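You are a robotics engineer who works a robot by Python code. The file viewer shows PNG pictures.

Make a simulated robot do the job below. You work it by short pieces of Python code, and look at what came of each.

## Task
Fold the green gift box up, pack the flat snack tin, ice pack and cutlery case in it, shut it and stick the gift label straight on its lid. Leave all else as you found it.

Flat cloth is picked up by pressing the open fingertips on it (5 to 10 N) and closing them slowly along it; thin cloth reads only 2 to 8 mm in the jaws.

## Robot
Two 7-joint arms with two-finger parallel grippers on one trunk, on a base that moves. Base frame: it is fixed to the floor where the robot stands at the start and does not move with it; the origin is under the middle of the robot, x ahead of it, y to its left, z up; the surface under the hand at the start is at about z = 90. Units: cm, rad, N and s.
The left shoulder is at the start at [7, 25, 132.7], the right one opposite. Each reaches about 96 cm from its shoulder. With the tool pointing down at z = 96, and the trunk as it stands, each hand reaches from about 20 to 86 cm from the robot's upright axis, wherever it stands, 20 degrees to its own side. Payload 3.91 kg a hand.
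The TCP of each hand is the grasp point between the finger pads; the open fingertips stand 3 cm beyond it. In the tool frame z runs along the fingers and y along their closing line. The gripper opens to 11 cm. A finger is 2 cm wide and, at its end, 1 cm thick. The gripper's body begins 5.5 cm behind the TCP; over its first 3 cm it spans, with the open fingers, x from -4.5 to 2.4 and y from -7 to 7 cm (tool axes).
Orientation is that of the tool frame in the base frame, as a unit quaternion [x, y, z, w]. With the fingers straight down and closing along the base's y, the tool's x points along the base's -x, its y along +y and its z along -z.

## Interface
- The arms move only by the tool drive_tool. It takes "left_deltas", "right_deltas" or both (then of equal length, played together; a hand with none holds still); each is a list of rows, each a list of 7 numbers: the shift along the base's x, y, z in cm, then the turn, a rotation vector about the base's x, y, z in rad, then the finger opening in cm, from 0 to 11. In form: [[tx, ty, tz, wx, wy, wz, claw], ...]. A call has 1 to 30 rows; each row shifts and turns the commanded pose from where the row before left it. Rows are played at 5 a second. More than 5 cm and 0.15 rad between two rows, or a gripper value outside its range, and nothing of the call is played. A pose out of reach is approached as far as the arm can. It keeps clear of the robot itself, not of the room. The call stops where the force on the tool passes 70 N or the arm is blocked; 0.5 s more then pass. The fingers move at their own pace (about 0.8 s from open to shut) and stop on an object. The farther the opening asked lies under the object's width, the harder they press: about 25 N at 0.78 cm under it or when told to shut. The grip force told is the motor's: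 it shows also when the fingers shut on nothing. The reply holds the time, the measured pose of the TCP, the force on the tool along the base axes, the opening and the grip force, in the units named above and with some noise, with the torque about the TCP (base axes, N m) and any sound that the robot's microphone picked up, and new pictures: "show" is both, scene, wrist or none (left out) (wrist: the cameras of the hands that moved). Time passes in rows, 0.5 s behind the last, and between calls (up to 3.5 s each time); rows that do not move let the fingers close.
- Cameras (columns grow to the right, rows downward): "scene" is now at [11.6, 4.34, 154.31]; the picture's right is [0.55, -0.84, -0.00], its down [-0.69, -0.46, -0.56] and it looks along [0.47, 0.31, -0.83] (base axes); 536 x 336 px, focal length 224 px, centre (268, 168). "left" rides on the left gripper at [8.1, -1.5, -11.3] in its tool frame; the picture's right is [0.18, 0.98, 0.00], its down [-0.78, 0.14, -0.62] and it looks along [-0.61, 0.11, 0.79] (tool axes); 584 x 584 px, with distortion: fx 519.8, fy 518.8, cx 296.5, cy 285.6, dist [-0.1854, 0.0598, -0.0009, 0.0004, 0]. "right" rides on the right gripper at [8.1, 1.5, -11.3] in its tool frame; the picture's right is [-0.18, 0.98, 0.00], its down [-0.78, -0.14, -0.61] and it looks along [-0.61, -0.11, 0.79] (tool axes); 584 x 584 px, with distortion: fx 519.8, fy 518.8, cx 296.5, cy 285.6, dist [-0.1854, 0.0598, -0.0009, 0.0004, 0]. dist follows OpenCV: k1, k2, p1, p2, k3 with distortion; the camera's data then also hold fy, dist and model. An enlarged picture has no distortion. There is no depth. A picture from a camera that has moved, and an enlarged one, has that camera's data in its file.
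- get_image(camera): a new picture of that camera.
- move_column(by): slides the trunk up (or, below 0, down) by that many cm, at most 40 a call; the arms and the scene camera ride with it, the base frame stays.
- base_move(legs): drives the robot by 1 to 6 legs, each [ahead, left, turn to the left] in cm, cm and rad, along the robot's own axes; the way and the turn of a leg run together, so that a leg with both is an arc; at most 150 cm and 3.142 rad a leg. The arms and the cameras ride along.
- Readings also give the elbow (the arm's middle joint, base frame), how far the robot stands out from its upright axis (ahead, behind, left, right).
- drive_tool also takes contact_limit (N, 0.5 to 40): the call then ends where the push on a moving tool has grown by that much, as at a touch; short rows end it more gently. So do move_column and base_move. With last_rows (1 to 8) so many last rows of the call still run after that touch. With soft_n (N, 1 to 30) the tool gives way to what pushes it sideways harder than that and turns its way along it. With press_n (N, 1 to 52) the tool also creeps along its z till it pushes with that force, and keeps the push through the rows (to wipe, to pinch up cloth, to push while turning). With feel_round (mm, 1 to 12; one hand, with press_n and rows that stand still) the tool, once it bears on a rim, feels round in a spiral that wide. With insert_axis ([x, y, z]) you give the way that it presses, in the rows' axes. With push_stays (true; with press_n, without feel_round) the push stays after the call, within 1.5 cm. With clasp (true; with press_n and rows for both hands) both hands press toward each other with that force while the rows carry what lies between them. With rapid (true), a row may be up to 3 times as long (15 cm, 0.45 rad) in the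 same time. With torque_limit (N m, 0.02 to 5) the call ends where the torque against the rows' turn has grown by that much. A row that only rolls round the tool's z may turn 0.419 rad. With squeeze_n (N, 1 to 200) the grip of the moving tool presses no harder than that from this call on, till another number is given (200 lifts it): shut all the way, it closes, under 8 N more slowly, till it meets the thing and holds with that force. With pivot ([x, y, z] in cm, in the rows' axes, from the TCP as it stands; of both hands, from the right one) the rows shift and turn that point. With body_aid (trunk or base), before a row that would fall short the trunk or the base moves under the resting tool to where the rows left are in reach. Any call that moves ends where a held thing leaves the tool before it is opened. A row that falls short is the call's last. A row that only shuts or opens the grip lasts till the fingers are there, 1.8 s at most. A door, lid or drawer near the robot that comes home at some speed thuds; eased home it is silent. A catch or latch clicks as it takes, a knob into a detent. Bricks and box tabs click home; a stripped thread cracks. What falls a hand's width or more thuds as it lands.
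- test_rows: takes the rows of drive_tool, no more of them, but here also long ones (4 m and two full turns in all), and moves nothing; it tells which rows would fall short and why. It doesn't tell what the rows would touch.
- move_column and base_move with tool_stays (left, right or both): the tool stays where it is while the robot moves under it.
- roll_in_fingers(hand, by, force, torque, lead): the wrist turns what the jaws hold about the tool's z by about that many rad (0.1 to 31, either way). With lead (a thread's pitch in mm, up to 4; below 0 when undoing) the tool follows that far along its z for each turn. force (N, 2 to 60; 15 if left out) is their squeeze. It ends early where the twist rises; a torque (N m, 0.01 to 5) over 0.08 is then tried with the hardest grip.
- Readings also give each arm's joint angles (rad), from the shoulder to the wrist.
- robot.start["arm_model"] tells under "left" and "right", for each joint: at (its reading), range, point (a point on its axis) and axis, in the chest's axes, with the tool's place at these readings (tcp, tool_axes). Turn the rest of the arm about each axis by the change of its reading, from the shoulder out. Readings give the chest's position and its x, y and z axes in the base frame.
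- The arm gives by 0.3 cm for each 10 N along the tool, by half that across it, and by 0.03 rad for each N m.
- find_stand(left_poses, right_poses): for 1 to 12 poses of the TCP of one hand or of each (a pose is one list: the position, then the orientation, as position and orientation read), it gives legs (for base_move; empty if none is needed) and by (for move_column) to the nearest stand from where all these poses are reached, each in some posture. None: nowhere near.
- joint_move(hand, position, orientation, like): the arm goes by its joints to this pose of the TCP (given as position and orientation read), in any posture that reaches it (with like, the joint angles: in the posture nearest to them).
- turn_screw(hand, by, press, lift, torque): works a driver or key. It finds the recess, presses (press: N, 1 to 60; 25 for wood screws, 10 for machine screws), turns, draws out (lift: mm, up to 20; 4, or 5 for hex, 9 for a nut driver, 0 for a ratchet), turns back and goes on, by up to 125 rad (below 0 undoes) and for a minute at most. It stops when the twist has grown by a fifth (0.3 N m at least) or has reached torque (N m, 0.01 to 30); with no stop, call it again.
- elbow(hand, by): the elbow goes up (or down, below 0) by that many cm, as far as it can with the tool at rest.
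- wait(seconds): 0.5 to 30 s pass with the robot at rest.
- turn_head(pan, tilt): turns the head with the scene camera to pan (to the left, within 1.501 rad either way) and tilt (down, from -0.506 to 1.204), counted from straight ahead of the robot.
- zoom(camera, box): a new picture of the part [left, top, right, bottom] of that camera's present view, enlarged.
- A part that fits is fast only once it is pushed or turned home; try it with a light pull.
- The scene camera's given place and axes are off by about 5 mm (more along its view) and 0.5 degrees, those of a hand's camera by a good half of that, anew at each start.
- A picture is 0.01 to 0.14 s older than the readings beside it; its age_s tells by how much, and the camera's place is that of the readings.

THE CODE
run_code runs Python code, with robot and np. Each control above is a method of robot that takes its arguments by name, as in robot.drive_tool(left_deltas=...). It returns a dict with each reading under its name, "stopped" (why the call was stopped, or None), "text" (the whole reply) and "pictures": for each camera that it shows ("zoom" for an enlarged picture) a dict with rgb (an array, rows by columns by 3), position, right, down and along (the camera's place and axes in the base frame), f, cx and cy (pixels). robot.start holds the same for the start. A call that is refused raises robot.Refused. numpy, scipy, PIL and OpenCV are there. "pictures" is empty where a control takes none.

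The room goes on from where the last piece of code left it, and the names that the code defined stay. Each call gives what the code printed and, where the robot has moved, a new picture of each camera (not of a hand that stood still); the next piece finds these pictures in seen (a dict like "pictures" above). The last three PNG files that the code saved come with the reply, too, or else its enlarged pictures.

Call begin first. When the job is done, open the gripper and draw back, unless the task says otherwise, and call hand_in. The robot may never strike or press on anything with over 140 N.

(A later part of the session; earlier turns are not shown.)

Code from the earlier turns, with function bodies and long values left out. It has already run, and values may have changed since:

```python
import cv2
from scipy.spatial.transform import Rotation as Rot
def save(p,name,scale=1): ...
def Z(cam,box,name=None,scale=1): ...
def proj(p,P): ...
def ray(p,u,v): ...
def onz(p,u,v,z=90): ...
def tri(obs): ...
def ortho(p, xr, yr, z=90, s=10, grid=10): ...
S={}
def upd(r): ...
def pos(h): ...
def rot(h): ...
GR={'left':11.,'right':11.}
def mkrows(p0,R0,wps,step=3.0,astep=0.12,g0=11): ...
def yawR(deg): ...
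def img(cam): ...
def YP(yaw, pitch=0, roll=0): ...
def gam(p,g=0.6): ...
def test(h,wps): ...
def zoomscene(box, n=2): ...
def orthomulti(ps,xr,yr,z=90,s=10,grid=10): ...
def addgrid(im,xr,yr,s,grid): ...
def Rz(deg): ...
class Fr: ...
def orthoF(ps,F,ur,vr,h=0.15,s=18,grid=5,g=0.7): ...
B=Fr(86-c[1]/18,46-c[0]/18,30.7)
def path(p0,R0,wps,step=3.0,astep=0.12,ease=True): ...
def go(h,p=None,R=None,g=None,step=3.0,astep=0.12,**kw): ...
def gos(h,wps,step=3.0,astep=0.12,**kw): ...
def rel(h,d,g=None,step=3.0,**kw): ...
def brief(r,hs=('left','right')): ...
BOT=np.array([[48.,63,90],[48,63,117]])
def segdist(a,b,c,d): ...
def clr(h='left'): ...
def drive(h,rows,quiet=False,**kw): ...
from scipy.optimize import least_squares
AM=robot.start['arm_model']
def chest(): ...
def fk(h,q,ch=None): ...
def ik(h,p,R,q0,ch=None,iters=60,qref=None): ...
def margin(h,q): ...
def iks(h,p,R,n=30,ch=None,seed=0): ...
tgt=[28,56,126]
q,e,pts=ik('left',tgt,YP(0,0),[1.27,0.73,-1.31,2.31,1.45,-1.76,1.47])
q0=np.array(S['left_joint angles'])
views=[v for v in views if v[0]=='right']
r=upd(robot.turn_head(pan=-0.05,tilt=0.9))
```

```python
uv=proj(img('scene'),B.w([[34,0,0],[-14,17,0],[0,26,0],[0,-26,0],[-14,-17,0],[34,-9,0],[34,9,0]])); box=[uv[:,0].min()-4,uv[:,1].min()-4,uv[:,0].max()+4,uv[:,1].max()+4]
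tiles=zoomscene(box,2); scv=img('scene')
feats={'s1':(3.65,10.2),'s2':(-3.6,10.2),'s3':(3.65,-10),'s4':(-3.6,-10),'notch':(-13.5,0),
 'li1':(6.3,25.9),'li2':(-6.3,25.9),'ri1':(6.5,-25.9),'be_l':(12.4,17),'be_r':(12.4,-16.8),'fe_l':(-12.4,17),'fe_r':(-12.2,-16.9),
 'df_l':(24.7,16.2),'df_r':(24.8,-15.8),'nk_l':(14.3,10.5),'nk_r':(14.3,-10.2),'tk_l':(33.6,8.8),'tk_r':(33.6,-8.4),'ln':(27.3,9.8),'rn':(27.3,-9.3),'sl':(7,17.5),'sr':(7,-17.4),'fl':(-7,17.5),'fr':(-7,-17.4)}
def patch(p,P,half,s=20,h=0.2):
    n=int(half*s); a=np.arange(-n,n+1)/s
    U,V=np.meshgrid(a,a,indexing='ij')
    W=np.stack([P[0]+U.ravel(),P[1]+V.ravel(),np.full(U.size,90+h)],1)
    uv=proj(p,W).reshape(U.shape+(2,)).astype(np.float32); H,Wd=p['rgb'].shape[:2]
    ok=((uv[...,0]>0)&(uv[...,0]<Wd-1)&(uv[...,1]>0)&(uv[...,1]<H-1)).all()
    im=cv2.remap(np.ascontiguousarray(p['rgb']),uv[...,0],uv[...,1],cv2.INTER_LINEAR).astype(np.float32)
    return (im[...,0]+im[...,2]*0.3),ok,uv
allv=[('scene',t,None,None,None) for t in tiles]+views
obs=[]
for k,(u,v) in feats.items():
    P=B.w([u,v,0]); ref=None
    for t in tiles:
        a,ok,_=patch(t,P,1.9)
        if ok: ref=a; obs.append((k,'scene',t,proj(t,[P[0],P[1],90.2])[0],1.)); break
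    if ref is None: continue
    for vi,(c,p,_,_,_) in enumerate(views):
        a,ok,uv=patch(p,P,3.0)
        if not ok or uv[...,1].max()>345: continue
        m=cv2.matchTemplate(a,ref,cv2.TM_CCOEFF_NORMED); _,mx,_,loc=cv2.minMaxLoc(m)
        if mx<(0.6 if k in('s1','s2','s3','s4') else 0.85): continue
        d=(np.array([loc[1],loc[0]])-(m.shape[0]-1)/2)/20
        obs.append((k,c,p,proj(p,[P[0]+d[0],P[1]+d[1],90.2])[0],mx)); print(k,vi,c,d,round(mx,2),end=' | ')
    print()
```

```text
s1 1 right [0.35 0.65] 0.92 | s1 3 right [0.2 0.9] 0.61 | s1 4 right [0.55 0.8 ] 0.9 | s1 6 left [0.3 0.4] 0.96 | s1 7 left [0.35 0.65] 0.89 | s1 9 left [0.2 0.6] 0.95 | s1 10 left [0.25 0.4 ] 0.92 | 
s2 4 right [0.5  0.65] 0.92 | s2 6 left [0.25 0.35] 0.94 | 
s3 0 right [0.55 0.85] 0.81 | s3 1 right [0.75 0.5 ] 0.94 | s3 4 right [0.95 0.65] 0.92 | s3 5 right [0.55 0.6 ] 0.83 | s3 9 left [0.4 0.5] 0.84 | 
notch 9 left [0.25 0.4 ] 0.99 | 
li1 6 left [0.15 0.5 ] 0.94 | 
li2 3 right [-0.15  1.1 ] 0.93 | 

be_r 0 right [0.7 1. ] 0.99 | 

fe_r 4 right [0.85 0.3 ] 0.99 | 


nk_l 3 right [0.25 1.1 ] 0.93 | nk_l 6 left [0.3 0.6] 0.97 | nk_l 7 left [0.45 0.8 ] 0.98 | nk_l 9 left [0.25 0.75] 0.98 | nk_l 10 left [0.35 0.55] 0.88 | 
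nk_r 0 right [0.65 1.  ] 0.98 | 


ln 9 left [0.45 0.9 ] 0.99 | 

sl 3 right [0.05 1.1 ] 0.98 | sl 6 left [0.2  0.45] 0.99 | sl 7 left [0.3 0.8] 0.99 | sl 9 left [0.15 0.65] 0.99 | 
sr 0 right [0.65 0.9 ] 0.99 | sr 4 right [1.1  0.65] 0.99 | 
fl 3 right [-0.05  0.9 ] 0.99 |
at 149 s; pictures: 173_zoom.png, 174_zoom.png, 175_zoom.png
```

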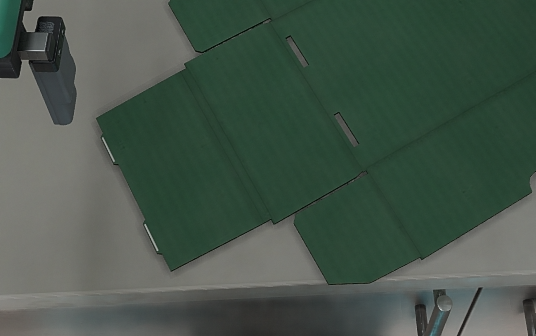

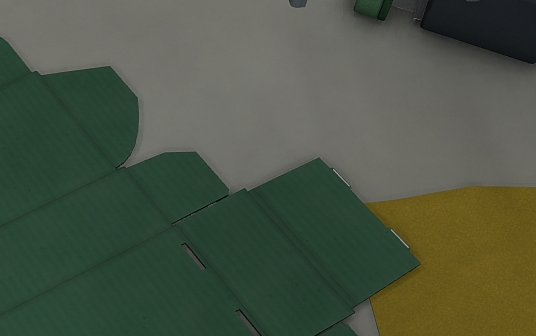

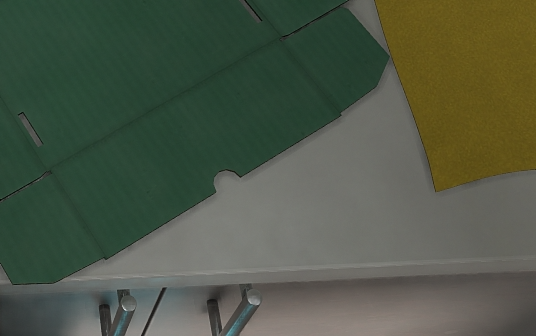

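```python
def corr(p,x):
    M=np.array([p['right'],p['down'],p['along']]).T
    q=dict(p); M2=M@Rot.from_rotvec(x[3:]).as_matrix()
    q['position']=p['position']+M@x[:3]; q['right'],q['down'],q['along']=M2.T; return q
keys=[k for k in feats if sum(o[0]==k for o in obs)>=2]
cams=['scene','left','right']
def res(x,pr=False):
    out=[]
    for k,c,p,uv,w in obs:
        if k not in keys: continue
        q=corr(p,x[6*cams.index(c):][:6]); P=x[18+3*keys.index(k):][:3]
        e=(proj(q,P)[0]-uv)/q['f']*np.linalg.norm(P-q['position'])
        out+=list(e/0.07)
    for i,c in enumerate(cams):
        s=(0.5,0.009) if c=='scene' else (0.3,0.005)
        out+=list(x[6*i:6*i+3]/s[0])+list(x[6*i+3:6*i+6]/s[1])
    for i,k in enumerate(keys): out.append((x[18+3*i+2]-90.15)/(0.05 if k in('s1','s2','s3','s4') else 0.5))
    return np.array(out)
x0=np.r_[np.zeros(18),np.concatenate([B.w([*feats[k],0.2]) for k in keys])]
sol=least_squares(res,x0,loss='soft_l1'); print(np.sqrt(np.mean(sol.fun**2))*0.07)
CAL={c:sol.x[6*i:6*i+6] for i,c in enumerate(cams)}
for c in cams: print(c,CAL[c][:3],np.degrees(CAL[c][3:]))
for i,k in enumerate(keys): print(k,feats[k],B.l(sol.x[18+3*i:][:3]))
_img,_Z=img,Z
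def img(cam): return corr(robot.get_image(camera=cam)['pictures'][cam],CAL[cam])
def Z(cam,box,name=None,scale=1):
    p=corr(robot.zoom(camera=cam,box=[float(b) for b in box])['pictures']['zoom'],CAL[cam])
    if name: save(p,name,scale)
    return p
tiles=zoomscene(box,2)
save(orthoF(tiles,B,(-16,36),(-28,28),s=20),'a.png')
```

```text
0.04032724789237259
scene [-0.35 -0.08 -0.18] [ 0.04 -0.28 -0.55]
left [ 0.37 -0.2   0.18] [-0.03 -0.31 -0.37]
right [-0.01 -0.08  0.21] [ 0.42  0.06 -0.08]
s1 (3.65, 10.2) [ 4.08 10.65  0.14]
s2 (-3.6, 10.2) [-3.19 10.56  0.15]
s3 (3.65, -10) [ 4.3  -9.63  0.16]
notch (-13.5, 0) [-13.02   0.26   0.15]
li1 (6.3, 25.9) [ 6.69 26.39 -0.14]
li2 (-6.3, 25.9) [-6.06 26.3   0.15]
be_r (12.4, -16.8) [ 13.06 -16.24   0.36]
fe_r (-12.2, -16.9) [-11.53 -16.8    0.13]
nk_l (14.3, 10.5) [14.81 11.07  0.04]
nk_r (14.3, -10.2) [14.99 -9.71  0.17]
ln (27.3, 9.8) [27.79 10.51  0.16]
sl (7, 17.5) [ 7.33 18.02  0.18]
sr (7, -17.4) [  7.67 -16.91   0.37]
fl (-7, 17.5) [-6.71 17.86  0.16]
at 149 s; pictures: a.png
```

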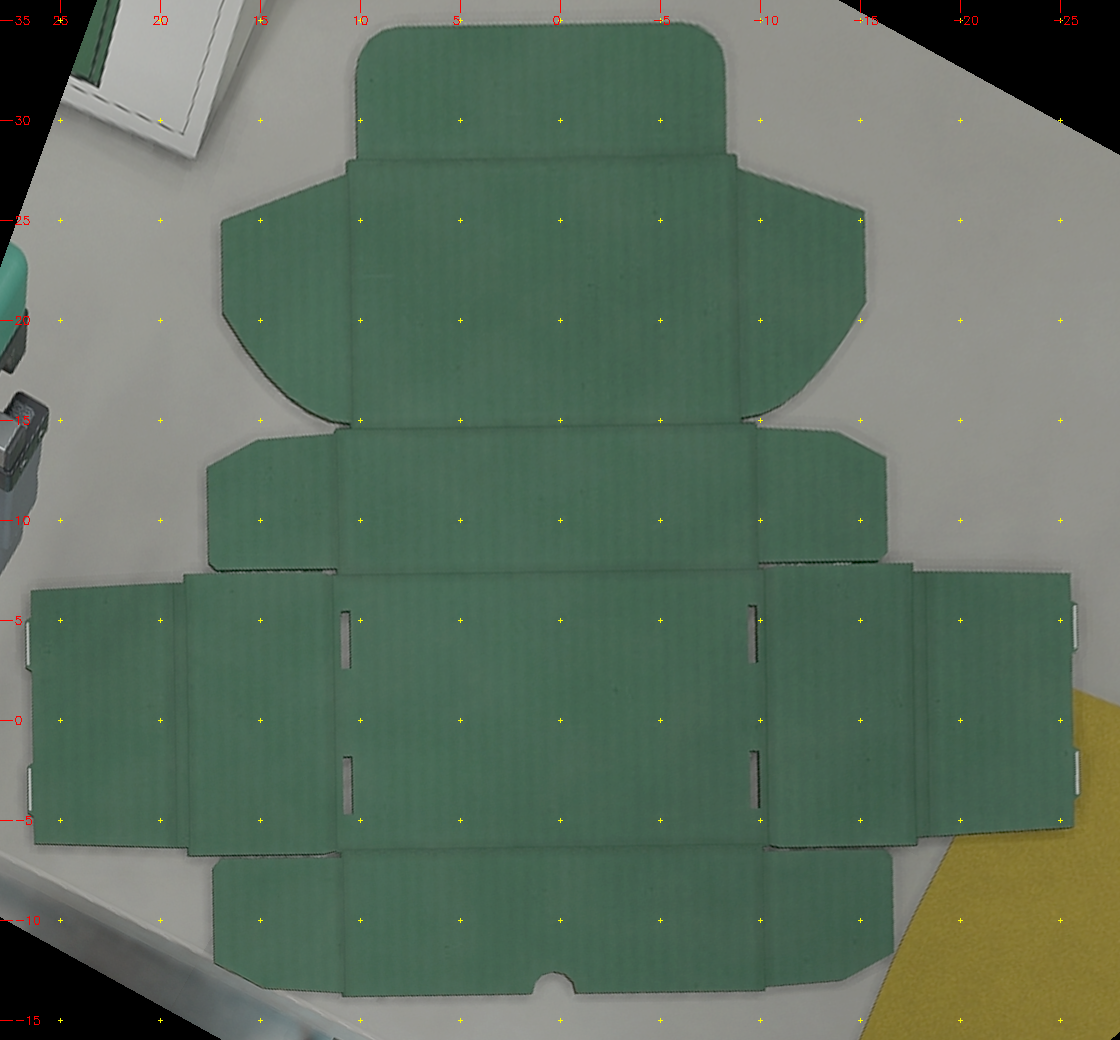

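```python
o=B.w([0.55,0.5,0]); B=Fr(o[0],o[1],31.5); print(B.o)
go('right',[60,-4,118],YP(4,0),quiet=True)
gos('left',[(B.w([0,0,18]),YP(31.5),10),(B.w([0,0,4]),YP(31.5),10)])
r=rel('left',[0,0,-1.5],step=0.12,contact_limit=5)
r=upd(robot.wait(seconds=0.6)); brief(r,('left',))
```

```text
[48.62 16.52 90.  ]
t=155.4 stop=None
 left p=[48.77 16.64 94.09] z=[-0.01  0.   -1.  ] y=[-0.52  0.86  0.01] F=[-0.5, -0.2, 0.4] T=[0.01, -0.01, -0.02] w=9.99 g=0.1 el=[ 31.  48. 124.]
t=157.9 stop=stopped in row 10 (left hand): the force on the tool changed by as much as was asked; the commanded pose now lies on the row's line, as far along as the tool got
 left p=[48.76 16.63 93.28] z=[-0.01 -0.   -1.  ] y=[-0.52  0.85 -0.  ] F=[-0.1, 0.1, -0.1] T=[-0.05, -0.05, 0.01] w=10.00 g=0.5 el=[ 30.  48. 123.]
t=158.5 stop=None
 left p=[48.81 16.5  93.36] z=[-0.01 -0.   -1.  ] y=[-0.52  0.85  0.  ] F=[-1.0, 0.1, 0.2] T=[0.01, -0.04, -0.01] w=9.98 g=0.0 el=[ 31.  47. 123.]
at 158 s; pictures: scene, right, left
```

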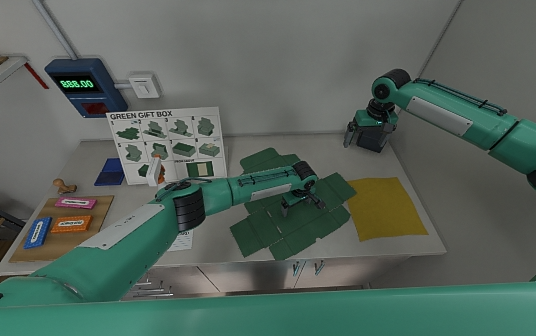

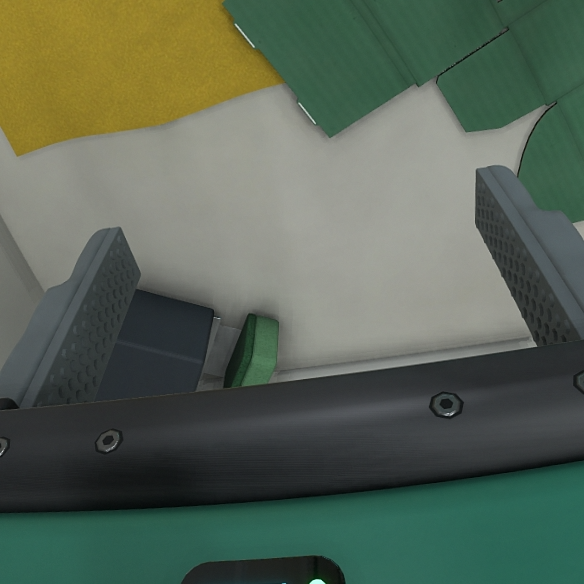

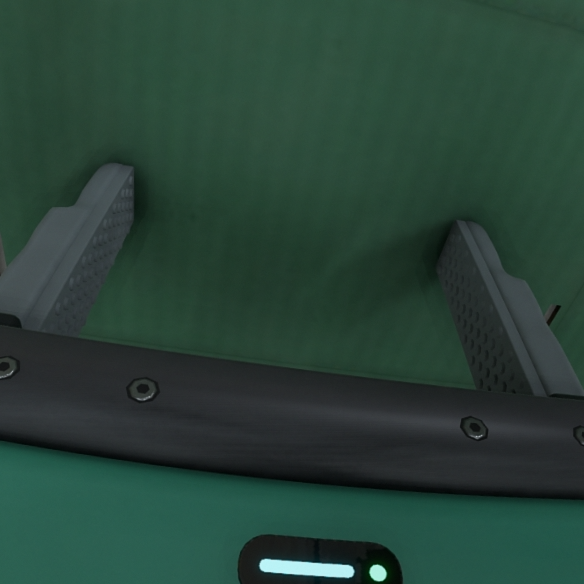

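```python
n=16
rows=[[0,0,0,0,0,0,10]]*4+[[(46-48.7)/n,(23-16.5)/n,0,0,0,np.radians(-28)/n,10]]*n+[[0,0,0,0,0,0,10]]*2
r=drive('left',rows,press_n=6)
rel('left',[0,0,6]); go('left',[34,42,112],YP(0,0))
def sceneF(F,ur=(-16,36),vr=(-28,28),h=0.15,s=18,n=2):
    uv=proj(img('scene'),F.w([[u,v,h] for u in ur for v in vr])); box=[max(3,uv[:,0].min()),max(3,uv[:,1].min()),min(532,uv[:,0].max()),min(332,uv[:,1].max())]
    return orthoF(zoomscene(box,n),F,ur,vr,h,s)
B=Fr(46,23,3.5)
save(sceneF(B,(-20,38),(-32,32),s=16),'a.png')
```

```text
t=163.1 stop=None
 left p=[46.02 23.18 93.22] z=[ 0.  0. -1.] y=[-0.06  1.    0.  ] F=[-0.1, -0.7, 6.6] T=[-0.03, -0.04, 0.04] w=9.99 g=0.1 el=[ 31.  55. 124.]
t=164.1 stop=None
 left p=[46.08 23.26 99.05] z=[-0.  0. -1.] y=[-0.05  1.    0.  ] F=[-0.3, -0.5, -1.0] T=[-0.02, 0.03, 0.02] w=9.99 g=0.1 el=[ 32.  57. 125.]
t=166.8 stop=None
 left p=[ 34.03  41.94 112.05] z=[ 0. -0. -1.] y=[-0.  1. -0.] F=[-0.1, -0.4, -0.1] T=[0.02, 0.03, -0.02] w=9.99 g=0.1 el=[ 25.  78. 133.]
at 167 s; pictures: scene, left, a.png
```

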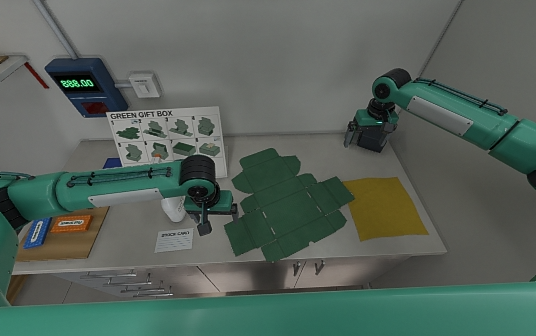

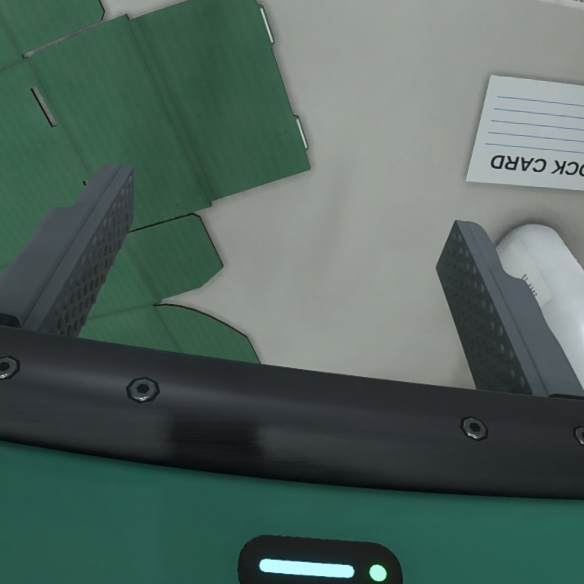

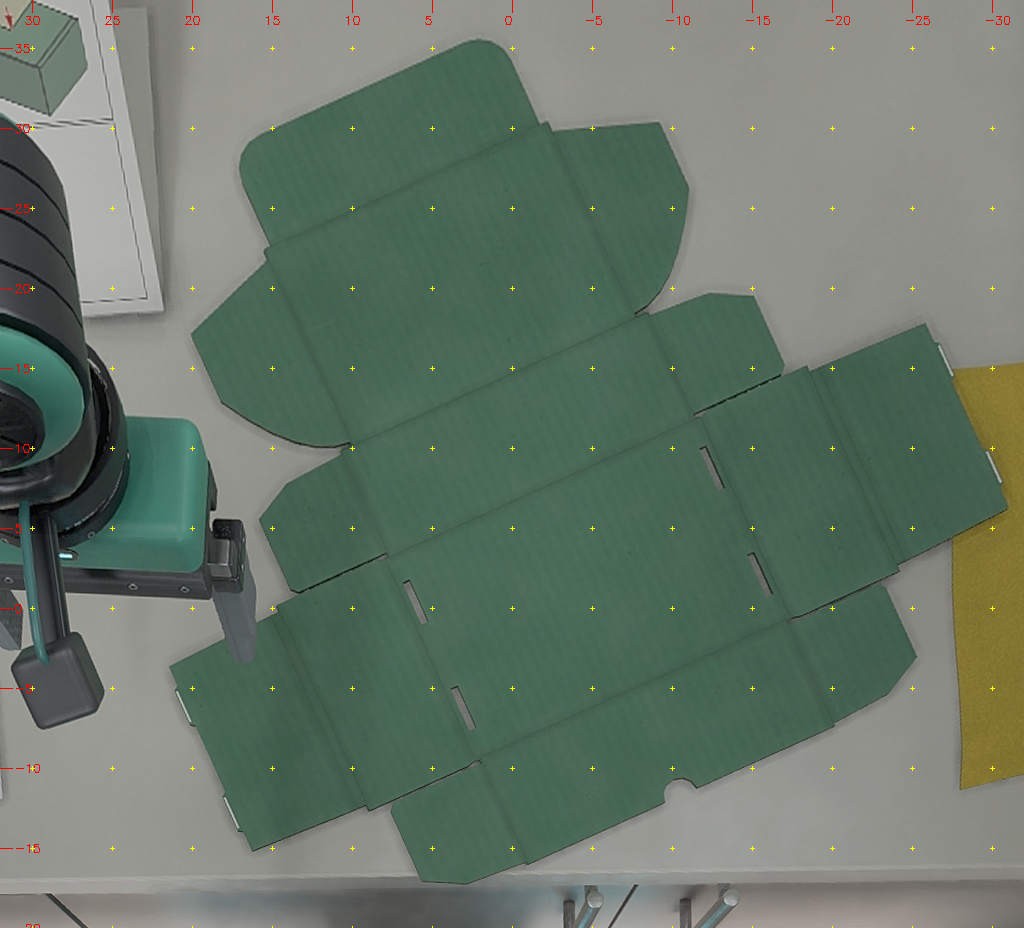

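```python
def fitB(F,pa,pb,s,ur,vr):
    # pixel places of the left and right ends' mid points in an ortho picture
    A=F.w([ur[1]-pa[1]/s,vr[1]-pa[0]/s,0]); Bb=F.w([ur[1]-pb[1]/s,vr[1]-pb[0]/s,0]); c=(A+Bb)/2; d=A-Bb
    return Fr(c[0],c[1],np.degrees(np.arctan2(d[1],d[0]))-90)
B=fitB(B,((415+463)/2,(602+708)/2),((712+760)/2,(467+573)/2),16,(-20,38),(-32,32)); print(B.o,B.deg)
gos('left',[(B.w([0,0,18]),YP(B.deg),10),(B.w([0,0,3.6]),YP(B.deg),10)],quiet=True)
r=drive('left',[[0,0,0,0,0,0,10]]*6,press_n=8)
pa=img('left')
for i in range(3):
    r=drive('left',[[0,0.25,0,0,0,0,10]]*4,press_n=8)
pb=img('left'); save(np.hstack([pa['rgb'],pb['rgb']]),'a.png')
```

```text
[47.57 18.37 90.  ] 27.943954780416547
t=172.2 stop=None
 left p=[47.64 18.17 93.29] z=[ 0.  0. -1.] y=[-0.47  0.88  0.  ] F=[0.7, 2.0, 6.5] T=[-0.1, -0.04, 0.04] w=9.96 g=0.1 el=[ 31.  50. 123.]
t=173.3 stop=None
 left p=[47.56 18.92 93.33] z=[-0. -0. -1.] y=[-0.47  0.88  0.  ] F=[-0.2, -3.9, 9.9] T=[-0.11, -0.02, -0.02] w=10.03 g=0.1 el=[ 31.  51. 123.]
t=174.5 stop=None
 left p=[47.49 20.22 93.26] z=[-0. -0. -1.] y=[-0.47  0.88  0.  ] F=[-1.0, -3.3, 7.0] T=[-0.14, -0.02, 0.0] w=10.00 g=0.1 el=[ 31.  52. 123.]
t=175.6 stop=None
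 left p=[47.55 20.93 93.24] z=[-0. -0. -1.] y=[-0.47  0.88  0.  ] F=[-0.6, -2.8, 9.5] T=[-0.25, -0.09, -0.1] w=9.99 g=0.3 el=[ 31.  53. 123.]
at 176 s; pictures: scene, left, a.png
```

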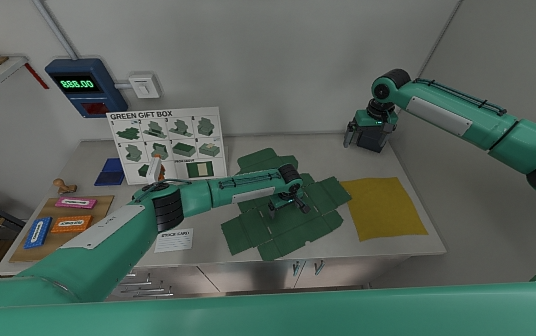

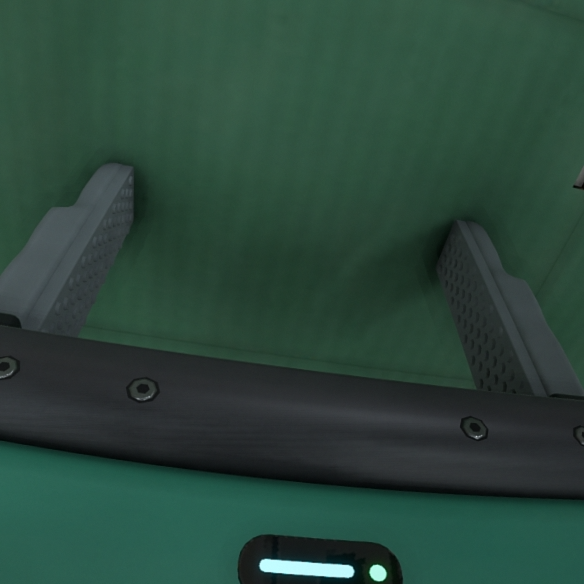

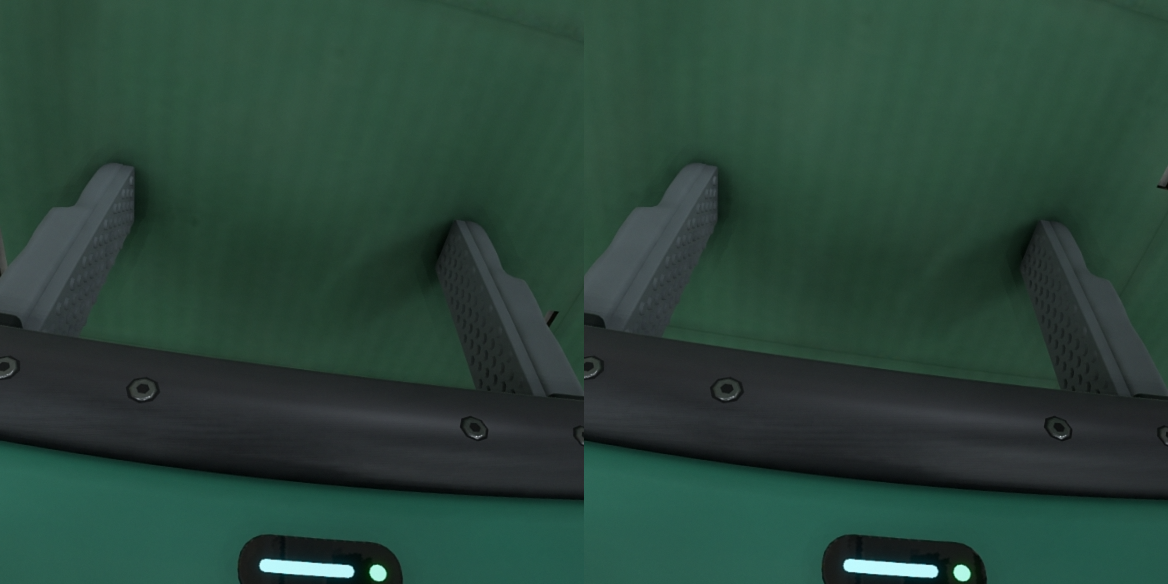

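```python
def tipP(P,R,pt): return np.asarray(P)-R.apply(pt)
def tipnow(h,pt=(0,0,3)): return pos(h)+rot(h).apply(pt)
rel('left',[0,0,5],quiet=True); go('left',[34,44,112],YP(-20,0),g=0,quiet=True)
im=sceneF(B,(-16,16),(-30,30),s=20); save(im,'a.png')
```

```text
at 180 s; pictures: scene, left, a.png
```

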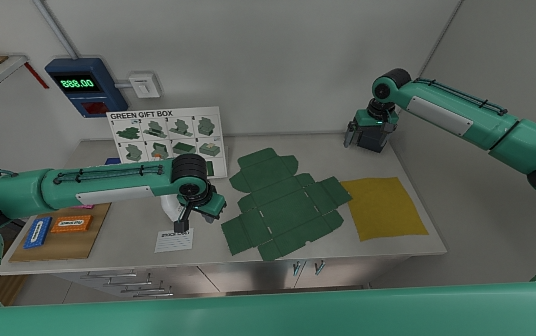

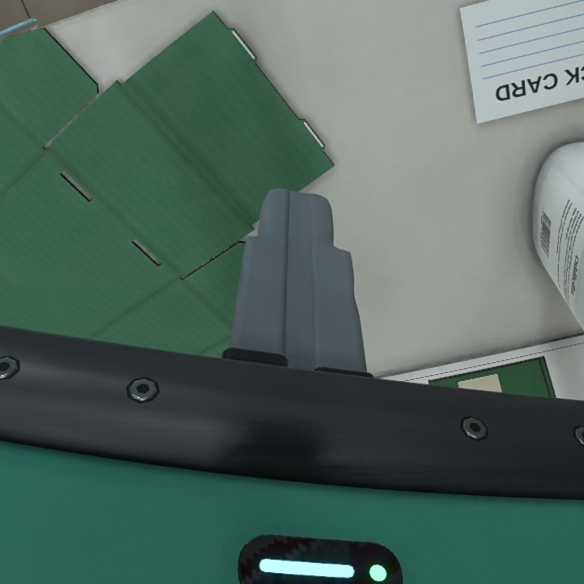

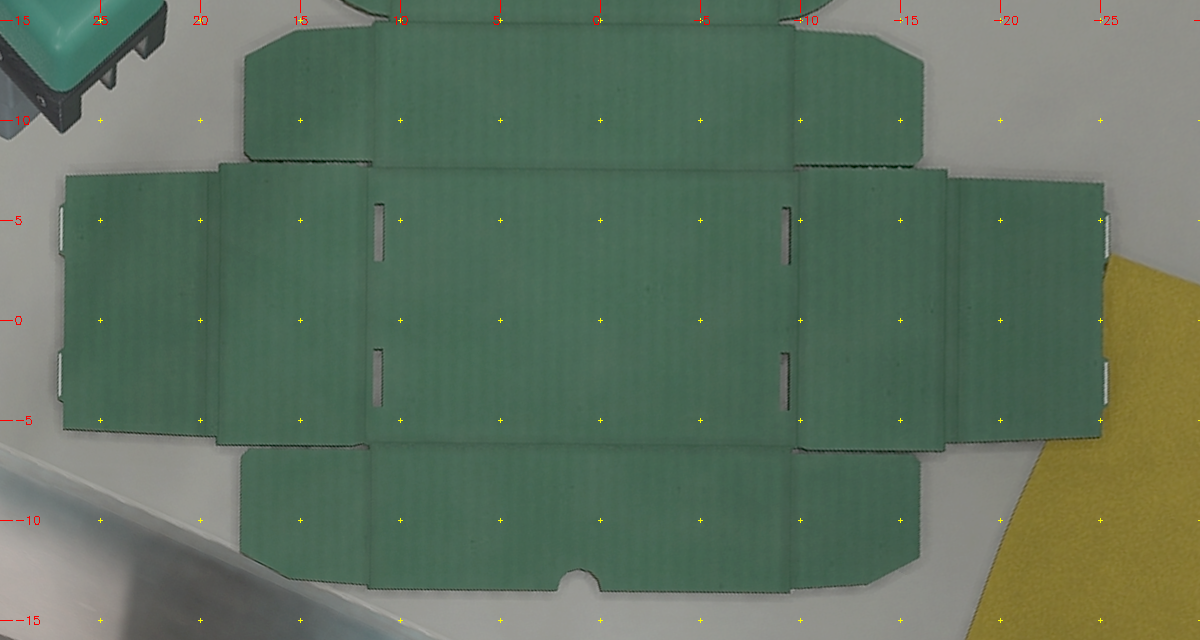

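```python
B=fitB(B,(378.5,305),(785.5,309),20,(-16,16),(-30,30)); print(B.o,B.deg)
def BR(yaw,pitch=0,roll=0): return YP(B.deg+yaw,pitch,roll)
def pred(h,wps):
    q=np.array(S[h+'_joint angles']); p0,R0=pos(h),rot(h)
    for wp in wps:
        for row in mkrows(p0,R0,[wp],4,0.15):
            p0=p0+np.array(row[:3]); R0=Rot.from_rotvec(row[3:6])*R0
            q,e,pts=ik(h,p0,R0,q)
        print(' pred',h,'err %.2f'%e,'q',q,'elbow',pts[3].round(0),'wrist',pts[5].round(0),'bottle',round(segdist(pts[3],pts[5],*BOT),1))
RL=BR(-90,25); PL=tipP(B.w([1,7,2]),RL,(0,0,3))
RR=BR(90,0,-2); PR=tipP(B.w([-14.8,-4.5,2]),RR,(0,3,3))
wl=[(PL+[0,0,10],RL,0),(PL,RL,0)]; wr=[([50,4,110],BR(30),6),(PR+[0,0,8],RR,6),(PR,RR,6)]
pred('left',wl); pred('right',wr); test('left',wl); test('right',wr)
```

```text
[47.72 19.47 90.  ] 27.380869425221206
 pred left err 0.00 q [ 1.08  0.45 -1.64  1.77  0.97 -0.97  0.26] elbow [ 30.  69. 129.] wrist [ 41.  34. 122.] bottle 18.3
 pred left err 0.00 q [ 0.96  0.4  -1.69  1.57  0.89 -0.81  0.19] elbow [ 28.  67. 125.] wrist [ 41.  34. 112.] bottle 17.4
 pred right err 0.00 q [ 1.15  0.86 -1.48  1.8   1.25 -1.41  0.02] elbow [ 29. -26. 136.] wrist [ 50.   4. 129.] bottle 60.2
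 pred right err 0.00 q [ 1.09  0.81 -1.7   2.01  1.02 -1.28 -0.68] elbow [ 30. -25. 133.] wrist [ 39.  10. 122.] bottle 54.4
 pred right err 0.00 q [ 0.98  0.74 -1.75  1.85  0.93 -1.16 -0.7 ] elbow [ 29. -23. 129.] wrist [ 39.  10. 114.] bottle 54.1
every row is in reach
every row is in reach
at 180 s; pictures: scene
```

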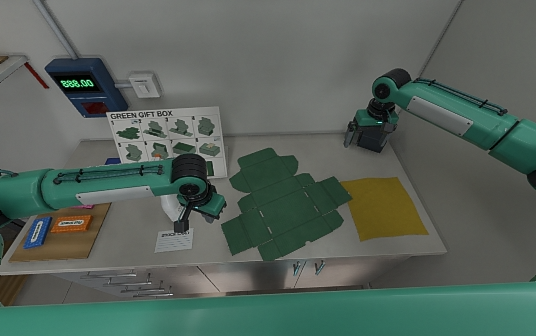

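```python
gos('left',wl)
r=rel('left',[0,0,-2.5],step=0.15,contact_limit=4,quiet=True); print(B.l(tipnow('left')))
r=rel('left',[0,0,-0.35]);
go('right',[56,6,112],BR(10),6)
go('right',[48,10,106],BR(50),6)
go('right',PR+[0,0,6],RR,6)
go('right',PR,RR,6)
```

```text
t=183.7 stop=None
 left p=[44.98 26.91 94.8 ] z=[ 0.2  -0.37 -0.91] y=[0.88 0.47 0.01] F=[-0.5, 0.3, 0.8] T=[-0.01, 0.0, -0.02] w=0.02 g=18.9 el=[ 28.  67. 125.]
t=186.6 stop=stopped in row 12 (left hand): the force on the tool changed by as much as was asked; the commanded pose now lies on the row's line, as far along as the tool got
 left p=[44.83 27.01 93.47] z=[ 0.2  -0.37 -0.91] y=[0.88 0.47 0.01] F=[0.5, 0.0, 0.2] T=[0.01, 0.0, -0.03] w=0.02 g=18.8 el=[ 28.  66. 124.]
[0.93 6.76 0.75]
t=187.0 stop=None
 left p=[44.83 27.02 93.45] z=[ 0.2  -0.38 -0.9 ] y=[0.89 0.46 0.  ] F=[-1.8, 0.1, 9.5] T=[0.01, 0.02, 0.01] w=0.02 g=19.1 el=[ 28.  66. 124.]
t=188.8 stop=None
 right p=[ 56.14   6.29 111.98] z=[ 0. -0. -1.] y=[-0.61  0.79 -0.  ] F=[0.1, 0.2, 0.2] T=[-0.03, -0.01, 0.01] w=5.95 g=0.0 el=[ 33. -22. 136.]
t=191.2 stop=None
 right p=[ 48.02   9.7  105.99] z=[-0.01  0.   -1.  ] y=[-0.97  0.22  0.01] F=[-0.5, -0.9, -0.6] T=[0.01, -0.02, -0.01] w=5.95 g=0.1 el=[ 32. -22. 134.]
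t=193.0 stop=None
 right p=[ 39.1   10.17 101.24] z=[ 0.03  0.02 -1.  ] y=[-0.89 -0.46 -0.03] F=[-0.3, 0.2, 0.1] T=[0.0, 0.01, 0.01] w=5.95 g=0.1 el=[ 30. -24. 132.]
t=194.3 stop=None
 right p=[39.28  9.9  94.92] z=[ 0.03  0.02 -1.  ] y=[-0.89 -0.46 -0.03] F=[0.4, -1.5, -1.2] T=[-0.02, 0.0, -0.02] w=5.95 g=0.1 el=[ 29. -23. 130.]
at 194 s; pictures: scene, right, left
```

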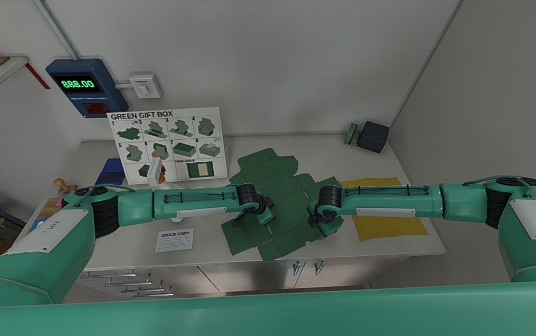

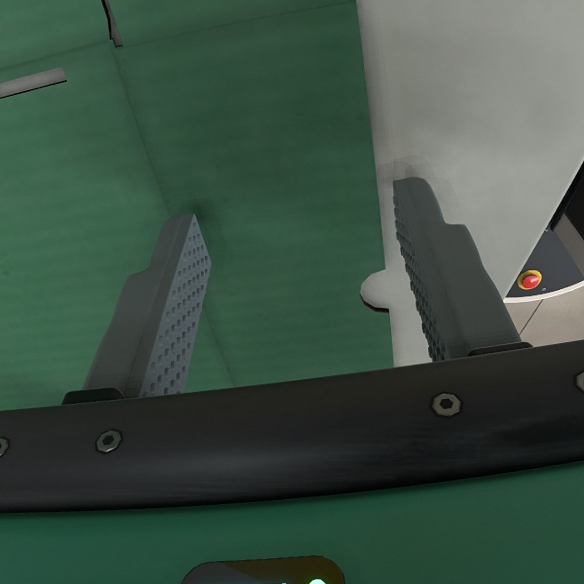

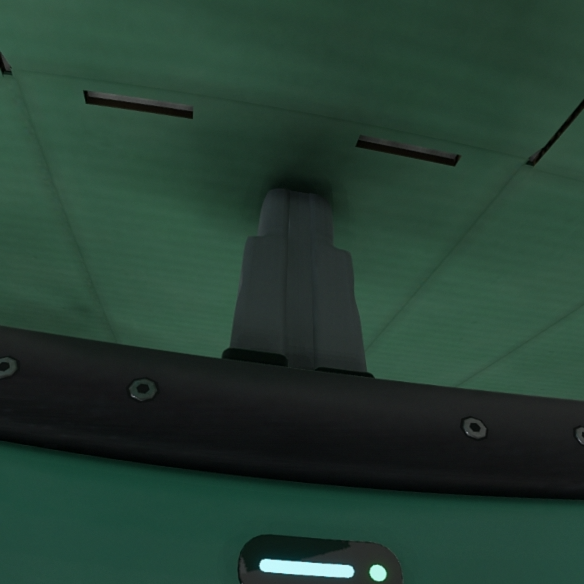

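```python
def W(hs=('right',),t=0.6):
    r=upd(robot.wait(seconds=t)); brief(r,hs); return r
r=rel('right',[0,0,-2.5],step=0.15,contact_limit=3,quiet=True); print(B.l(tipnow('right',(0,3,3))))
W()
r=rel('right',B.d([1.3,0,-0.02]),step=0.1,contact_limit=3); print(B.l(tipnow('right',(0,3,3))))
W(('left','right'))
p=Z('right',[300,100,500,300],'a.png')
```

```text
t=197.6 stop=stopped in row 14 (right hand): the force on the tool changed by as much as was asked; the commanded pose now lies on the row's line, as far along as the tool got
 right p=[39.21  9.87 93.28] z=[ 0.03  0.02 -1.  ] y=[-0.89 -0.46 -0.03] F=[-0.3, -0.1, 0.5] T=[0.0, -0.02, 0.02] w=5.95 g=0.0 el=[ 29. -22. 129.]
[-14.86  -4.61   0.18]
t=198.2 stop=None
 right p=[39.19  9.88 93.28] z=[ 0.03  0.02 -1.  ] y=[-0.89 -0.46 -0.03] F=[0.2, -0.1, 0.3] T=[0.04, 0.01, 0.01] w=5.95 g=0.0 el=[ 29. -22. 129.]
t=199.6 stop=stopped in row 5 (right hand): the force on the tool changed by as much as was asked; the commanded pose now lies on the row's line, as far along as the tool got
 right p=[39.39 10.06 93.19] z=[ 0.03  0.02 -1.  ] y=[-0.89 -0.46 -0.03] F=[-0.7, 0.3, 1.1] T=[0.03, -0.05, -0.03] w=5.95 g=0.1 el=[ 29. -22. 129.]
[-14.62  -4.52   0.09]
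t=200.2 stop=None
 left p=[44.86 26.97 93.47] z=[ 0.2  -0.37 -0.91] y=[0.89 0.46 0.  ] F=[-0.9, 0.0, 0.8] T=[-0.03, 0.05, 0.02] w=0.02 g=19.0 el=[ 28.  67. 124.]
 right p=[39.39 10.05 93.18] z=[ 0.03  0.02 -1.  ] y=[-0.89 -0.46 -0.03] F=[0.8, -0.9, 1.7] T=[0.01, -0.05, 0.01] w=5.96 g=0.3 el=[ 29. -22. 129.]
at 200 s; pictures: scene, right, a.png
```

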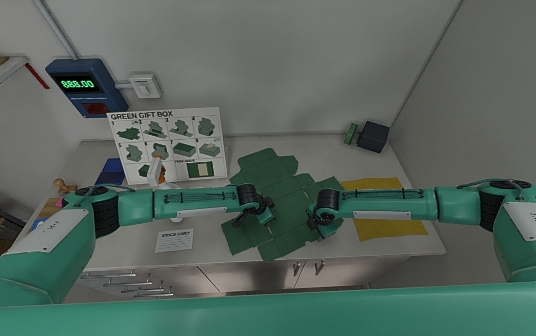

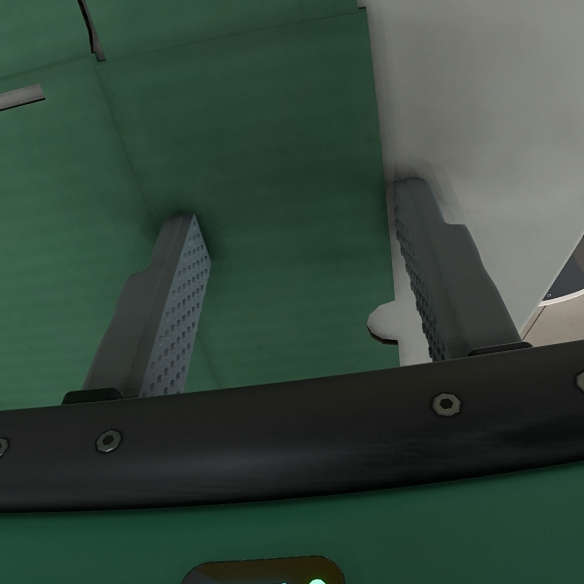

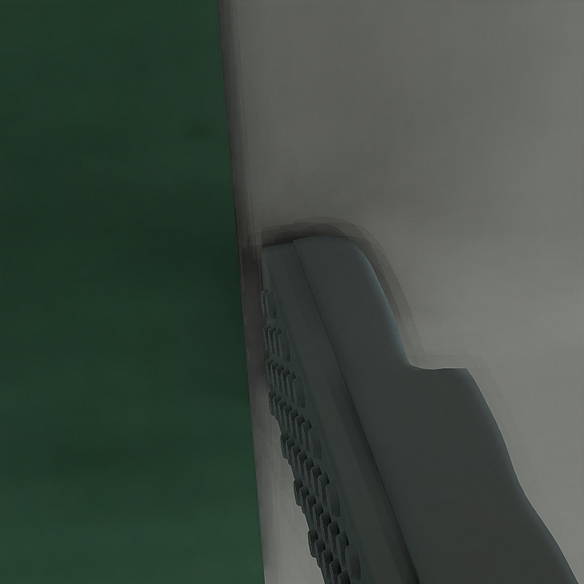

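```python
def still(h,n=3): return [[0,0,0,0,0,0,GR[h]]]*n
r=drive('left',still('left',6),press_n=12,push_stays=True,insert_axis=[0,0,-1])
r=rel('right',B.d([0.75,0,0]),step=0.15); print(B.l(tipnow('right',(0,3,3))))
W(('left','right'))
p=Z('right',[300,100,500,300],'a.png')
```

```text
t=201.6 stop=None
 left p=[44.85 26.98 93.44] z=[ 0.2  -0.38 -0.9 ] y=[0.89 0.47 0.  ] F=[-1.0, 1.1, 11.8] T=[-0.01, 0.02, -0.03] w=0.02 g=18.3 el=[ 28.  66. 124.]
t=202.8 stop=None
 right p=[39.93 10.28 93.22] z=[ 0.03  0.01 -1.  ] y=[-0.89 -0.46 -0.03] F=[-4.5, -3.8, 4.7] T=[-0.07, 0.03, 0.05] w=6.00 g=0.4 el=[ 30. -22. 129.]
[-14.05  -4.58   0.13]
t=203.5 stop=None
 left p=[44.88 26.91 93.46] z=[ 0.21 -0.37 -0.9 ] y=[0.88 0.47 0.01] F=[0.6, 2.6, 13.5] T=[0.02, -0.05, -0.01] w=0.02 g=19.0 el=[ 28.  66. 124.]
 right p=[39.96 10.24 93.24] z=[ 0.03  0.01 -1.  ] y=[-0.89 -0.46 -0.03] F=[-4.2, -4.2, 2.9] T=[-0.08, 0.1, 0.04] w=6.01 g=2.1 el=[ 30. -22. 129.]
at 203 s; pictures: scene, right, a.png
```

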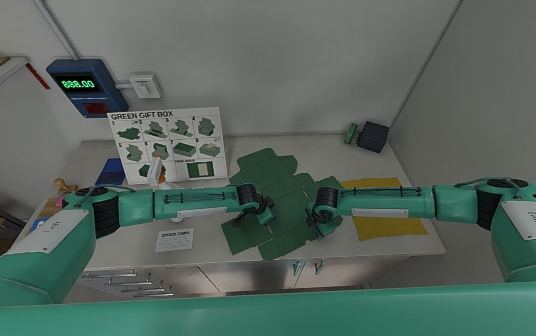

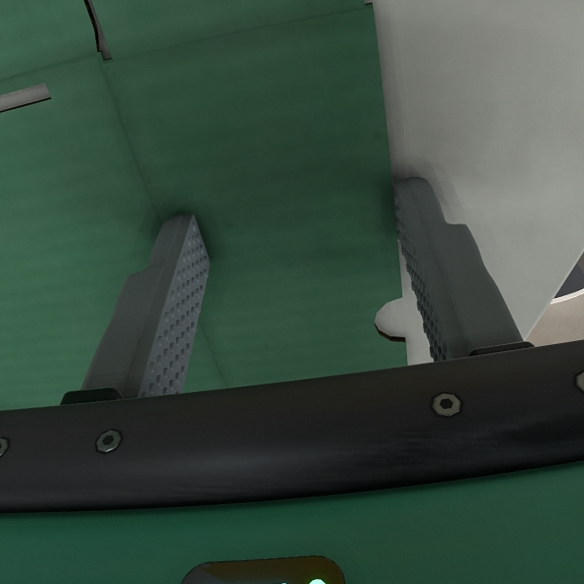

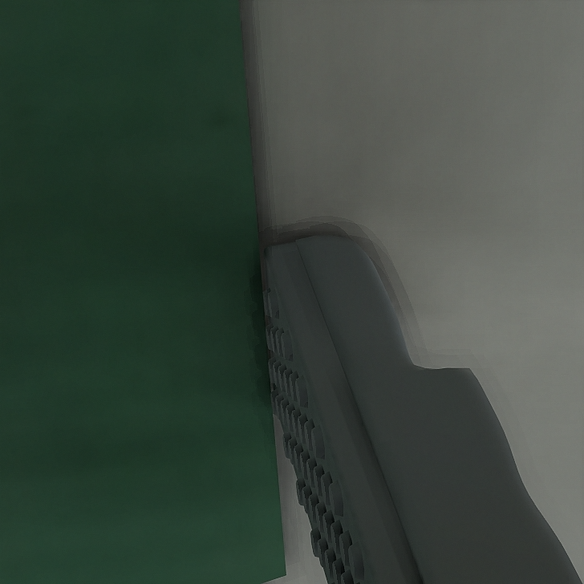

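```python
def arcrows(F,dirv,r,a0,a1,n,g,extra=0):
    # dirv: unit vector (box frame) pointing inward; the edge goes from a0 to a1 degrees
    rows=[]; A=np.radians(np.linspace(a0,a1,n+1)); dirv=np.array(dirv,float)
    for i in range(n):
        d=dirv*(-r*(np.cos(A[i+1])-np.cos(A[i]))+extra/n)+np.array([0,0,r*(np.sin(A[i+1])-np.sin(A[i]))])
        rows.append(list(F.d(d))+[0,0,0,g])
    return rows
r=drive('right',arcrows(B,[1,0,0],7.2,0,20,10,6,0.25)+still('right',2)); print(B.l(tipnow('right',(0,3,3))))
```

```text
t=205.9 stop=None
 right p=[40.85 10.79 95.68] z=[ 0.03  0.02 -1.  ] y=[-0.89 -0.46 -0.03] F=[0.2, -0.2, 0.0] T=[0.0, 0.0, -0.02] w=5.97 g=0.0 el=[ 30. -22. 130.]
[-12.98  -4.54   2.58]
at 206 s; pictures: scene, right
```

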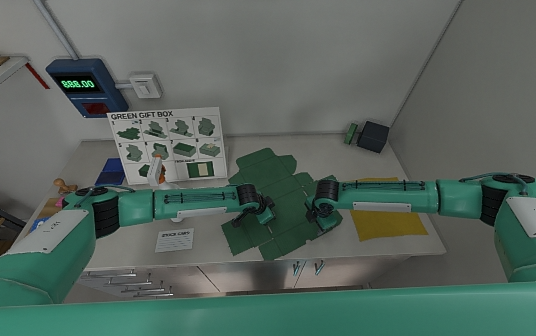

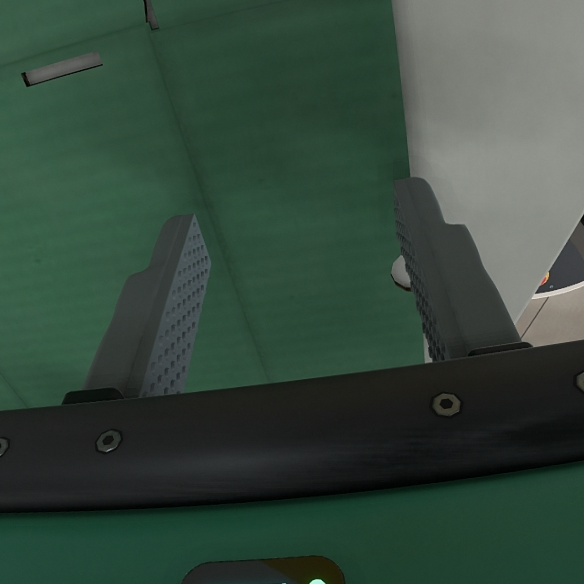

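```python
p=img('right'); pl=img('left')
a=orthoF([p],B,(-17,-3),(-12,6),s=40,grid=1)
save(a,'a.png'); 
uv=proj(img('scene'),B.w([-10,6,0]))[0]
p=Z('scene',[uv[0]-35,uv[1]-25,uv[0]+35,uv[1]+25]); save(gam(p),'b.png',2)
```

```text
at 206 s; pictures: a.png, b.png
```

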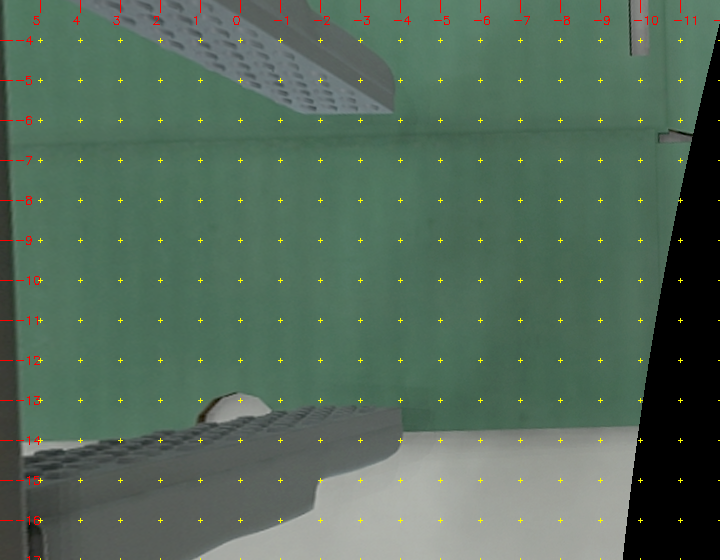

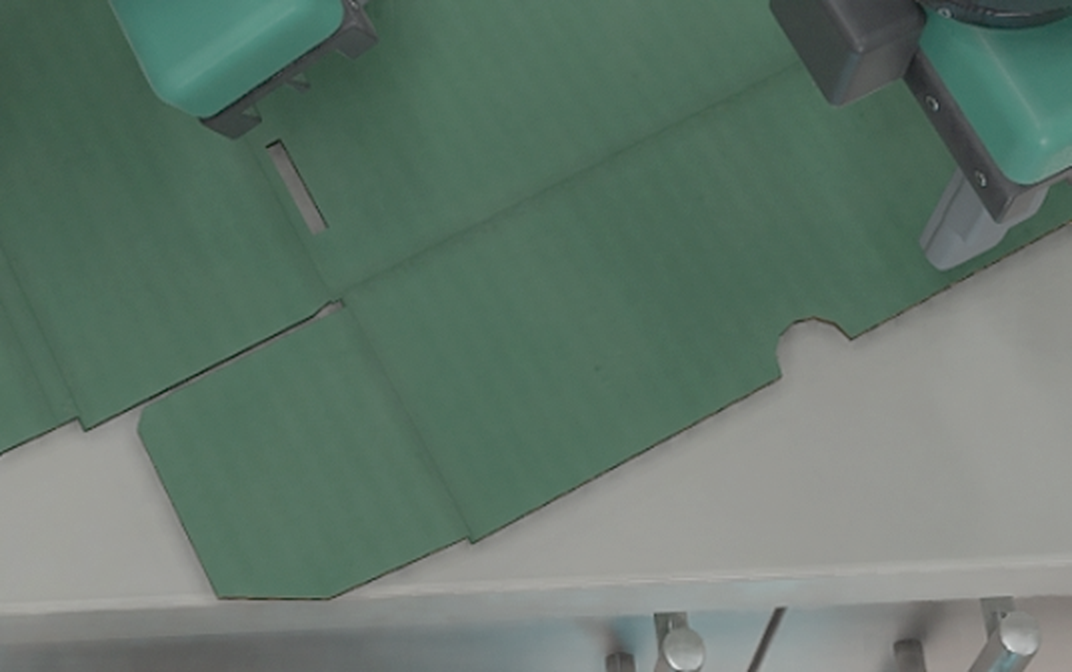

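```python
def turnB(F,piv,deg,shift=(0,0,0)):
    P=F.w(piv); o=P+Rz(deg).apply(F.o-P)+F.d(shift); return Fr(o[0],o[1],F.deg+deg)
B=turnB(B,[0.93,6.76,0],1.4,[0.1,0,0])
RR=BR(90,0,-1.7)
go('right',tipP(B.w([-14.45,-4.5,1.0]),RR,(0,4.6,3)),RR,9.2)
r=drive('right',[[0,0,-0.25,0,0,0,9.2]]*3+still('right',6),press_n=12); print(B.l(tipnow('right',(0,4.6,3))),B.l(tipnow('right',(0,-4.6,3))))
r=drive('right',[[0,0,0,0,0,0,0]]*8,press_n=12,squeeze_n=7)
p=Z('right',[330,80,530,280],'a.png')
```

```text
t=206.9 stop=None
 right p=[41.35 10.73 94.03] z=[ 0.03  0.01 -1.  ] y=[-0.88 -0.48 -0.03] F=[0.4, -0.4, 0.4] T=[0.01, 0.0, 0.02] w=9.20 g=0.0 el=[ 30. -21. 129.]
t=208.9 stop=None
 right p=[41.27 10.74 93.09] z=[ 0.02  0.01 -1.  ] y=[-0.88 -0.48 -0.03] F=[-1.4, -4.1, 12.3] T=[-0.16, 0.12, 0.04] w=9.20 g=0.0 el=[ 30. -21. 129.]
[-14.64  -4.53  -0.03] [-5.44 -4.52  0.22]
t=215.5 stop=None
 right p=[41.23 10.74 93.09] z=[ 0.03  0.01 -1.  ] y=[-0.88 -0.48 -0.03] F=[-1.9, -1.9, 10.0] T=[-0.06, 0.05, 0.02] w=8.41 g=4.0 el=[ 30. -21. 129.]
at 216 s; pictures: scene, right, a.png
```

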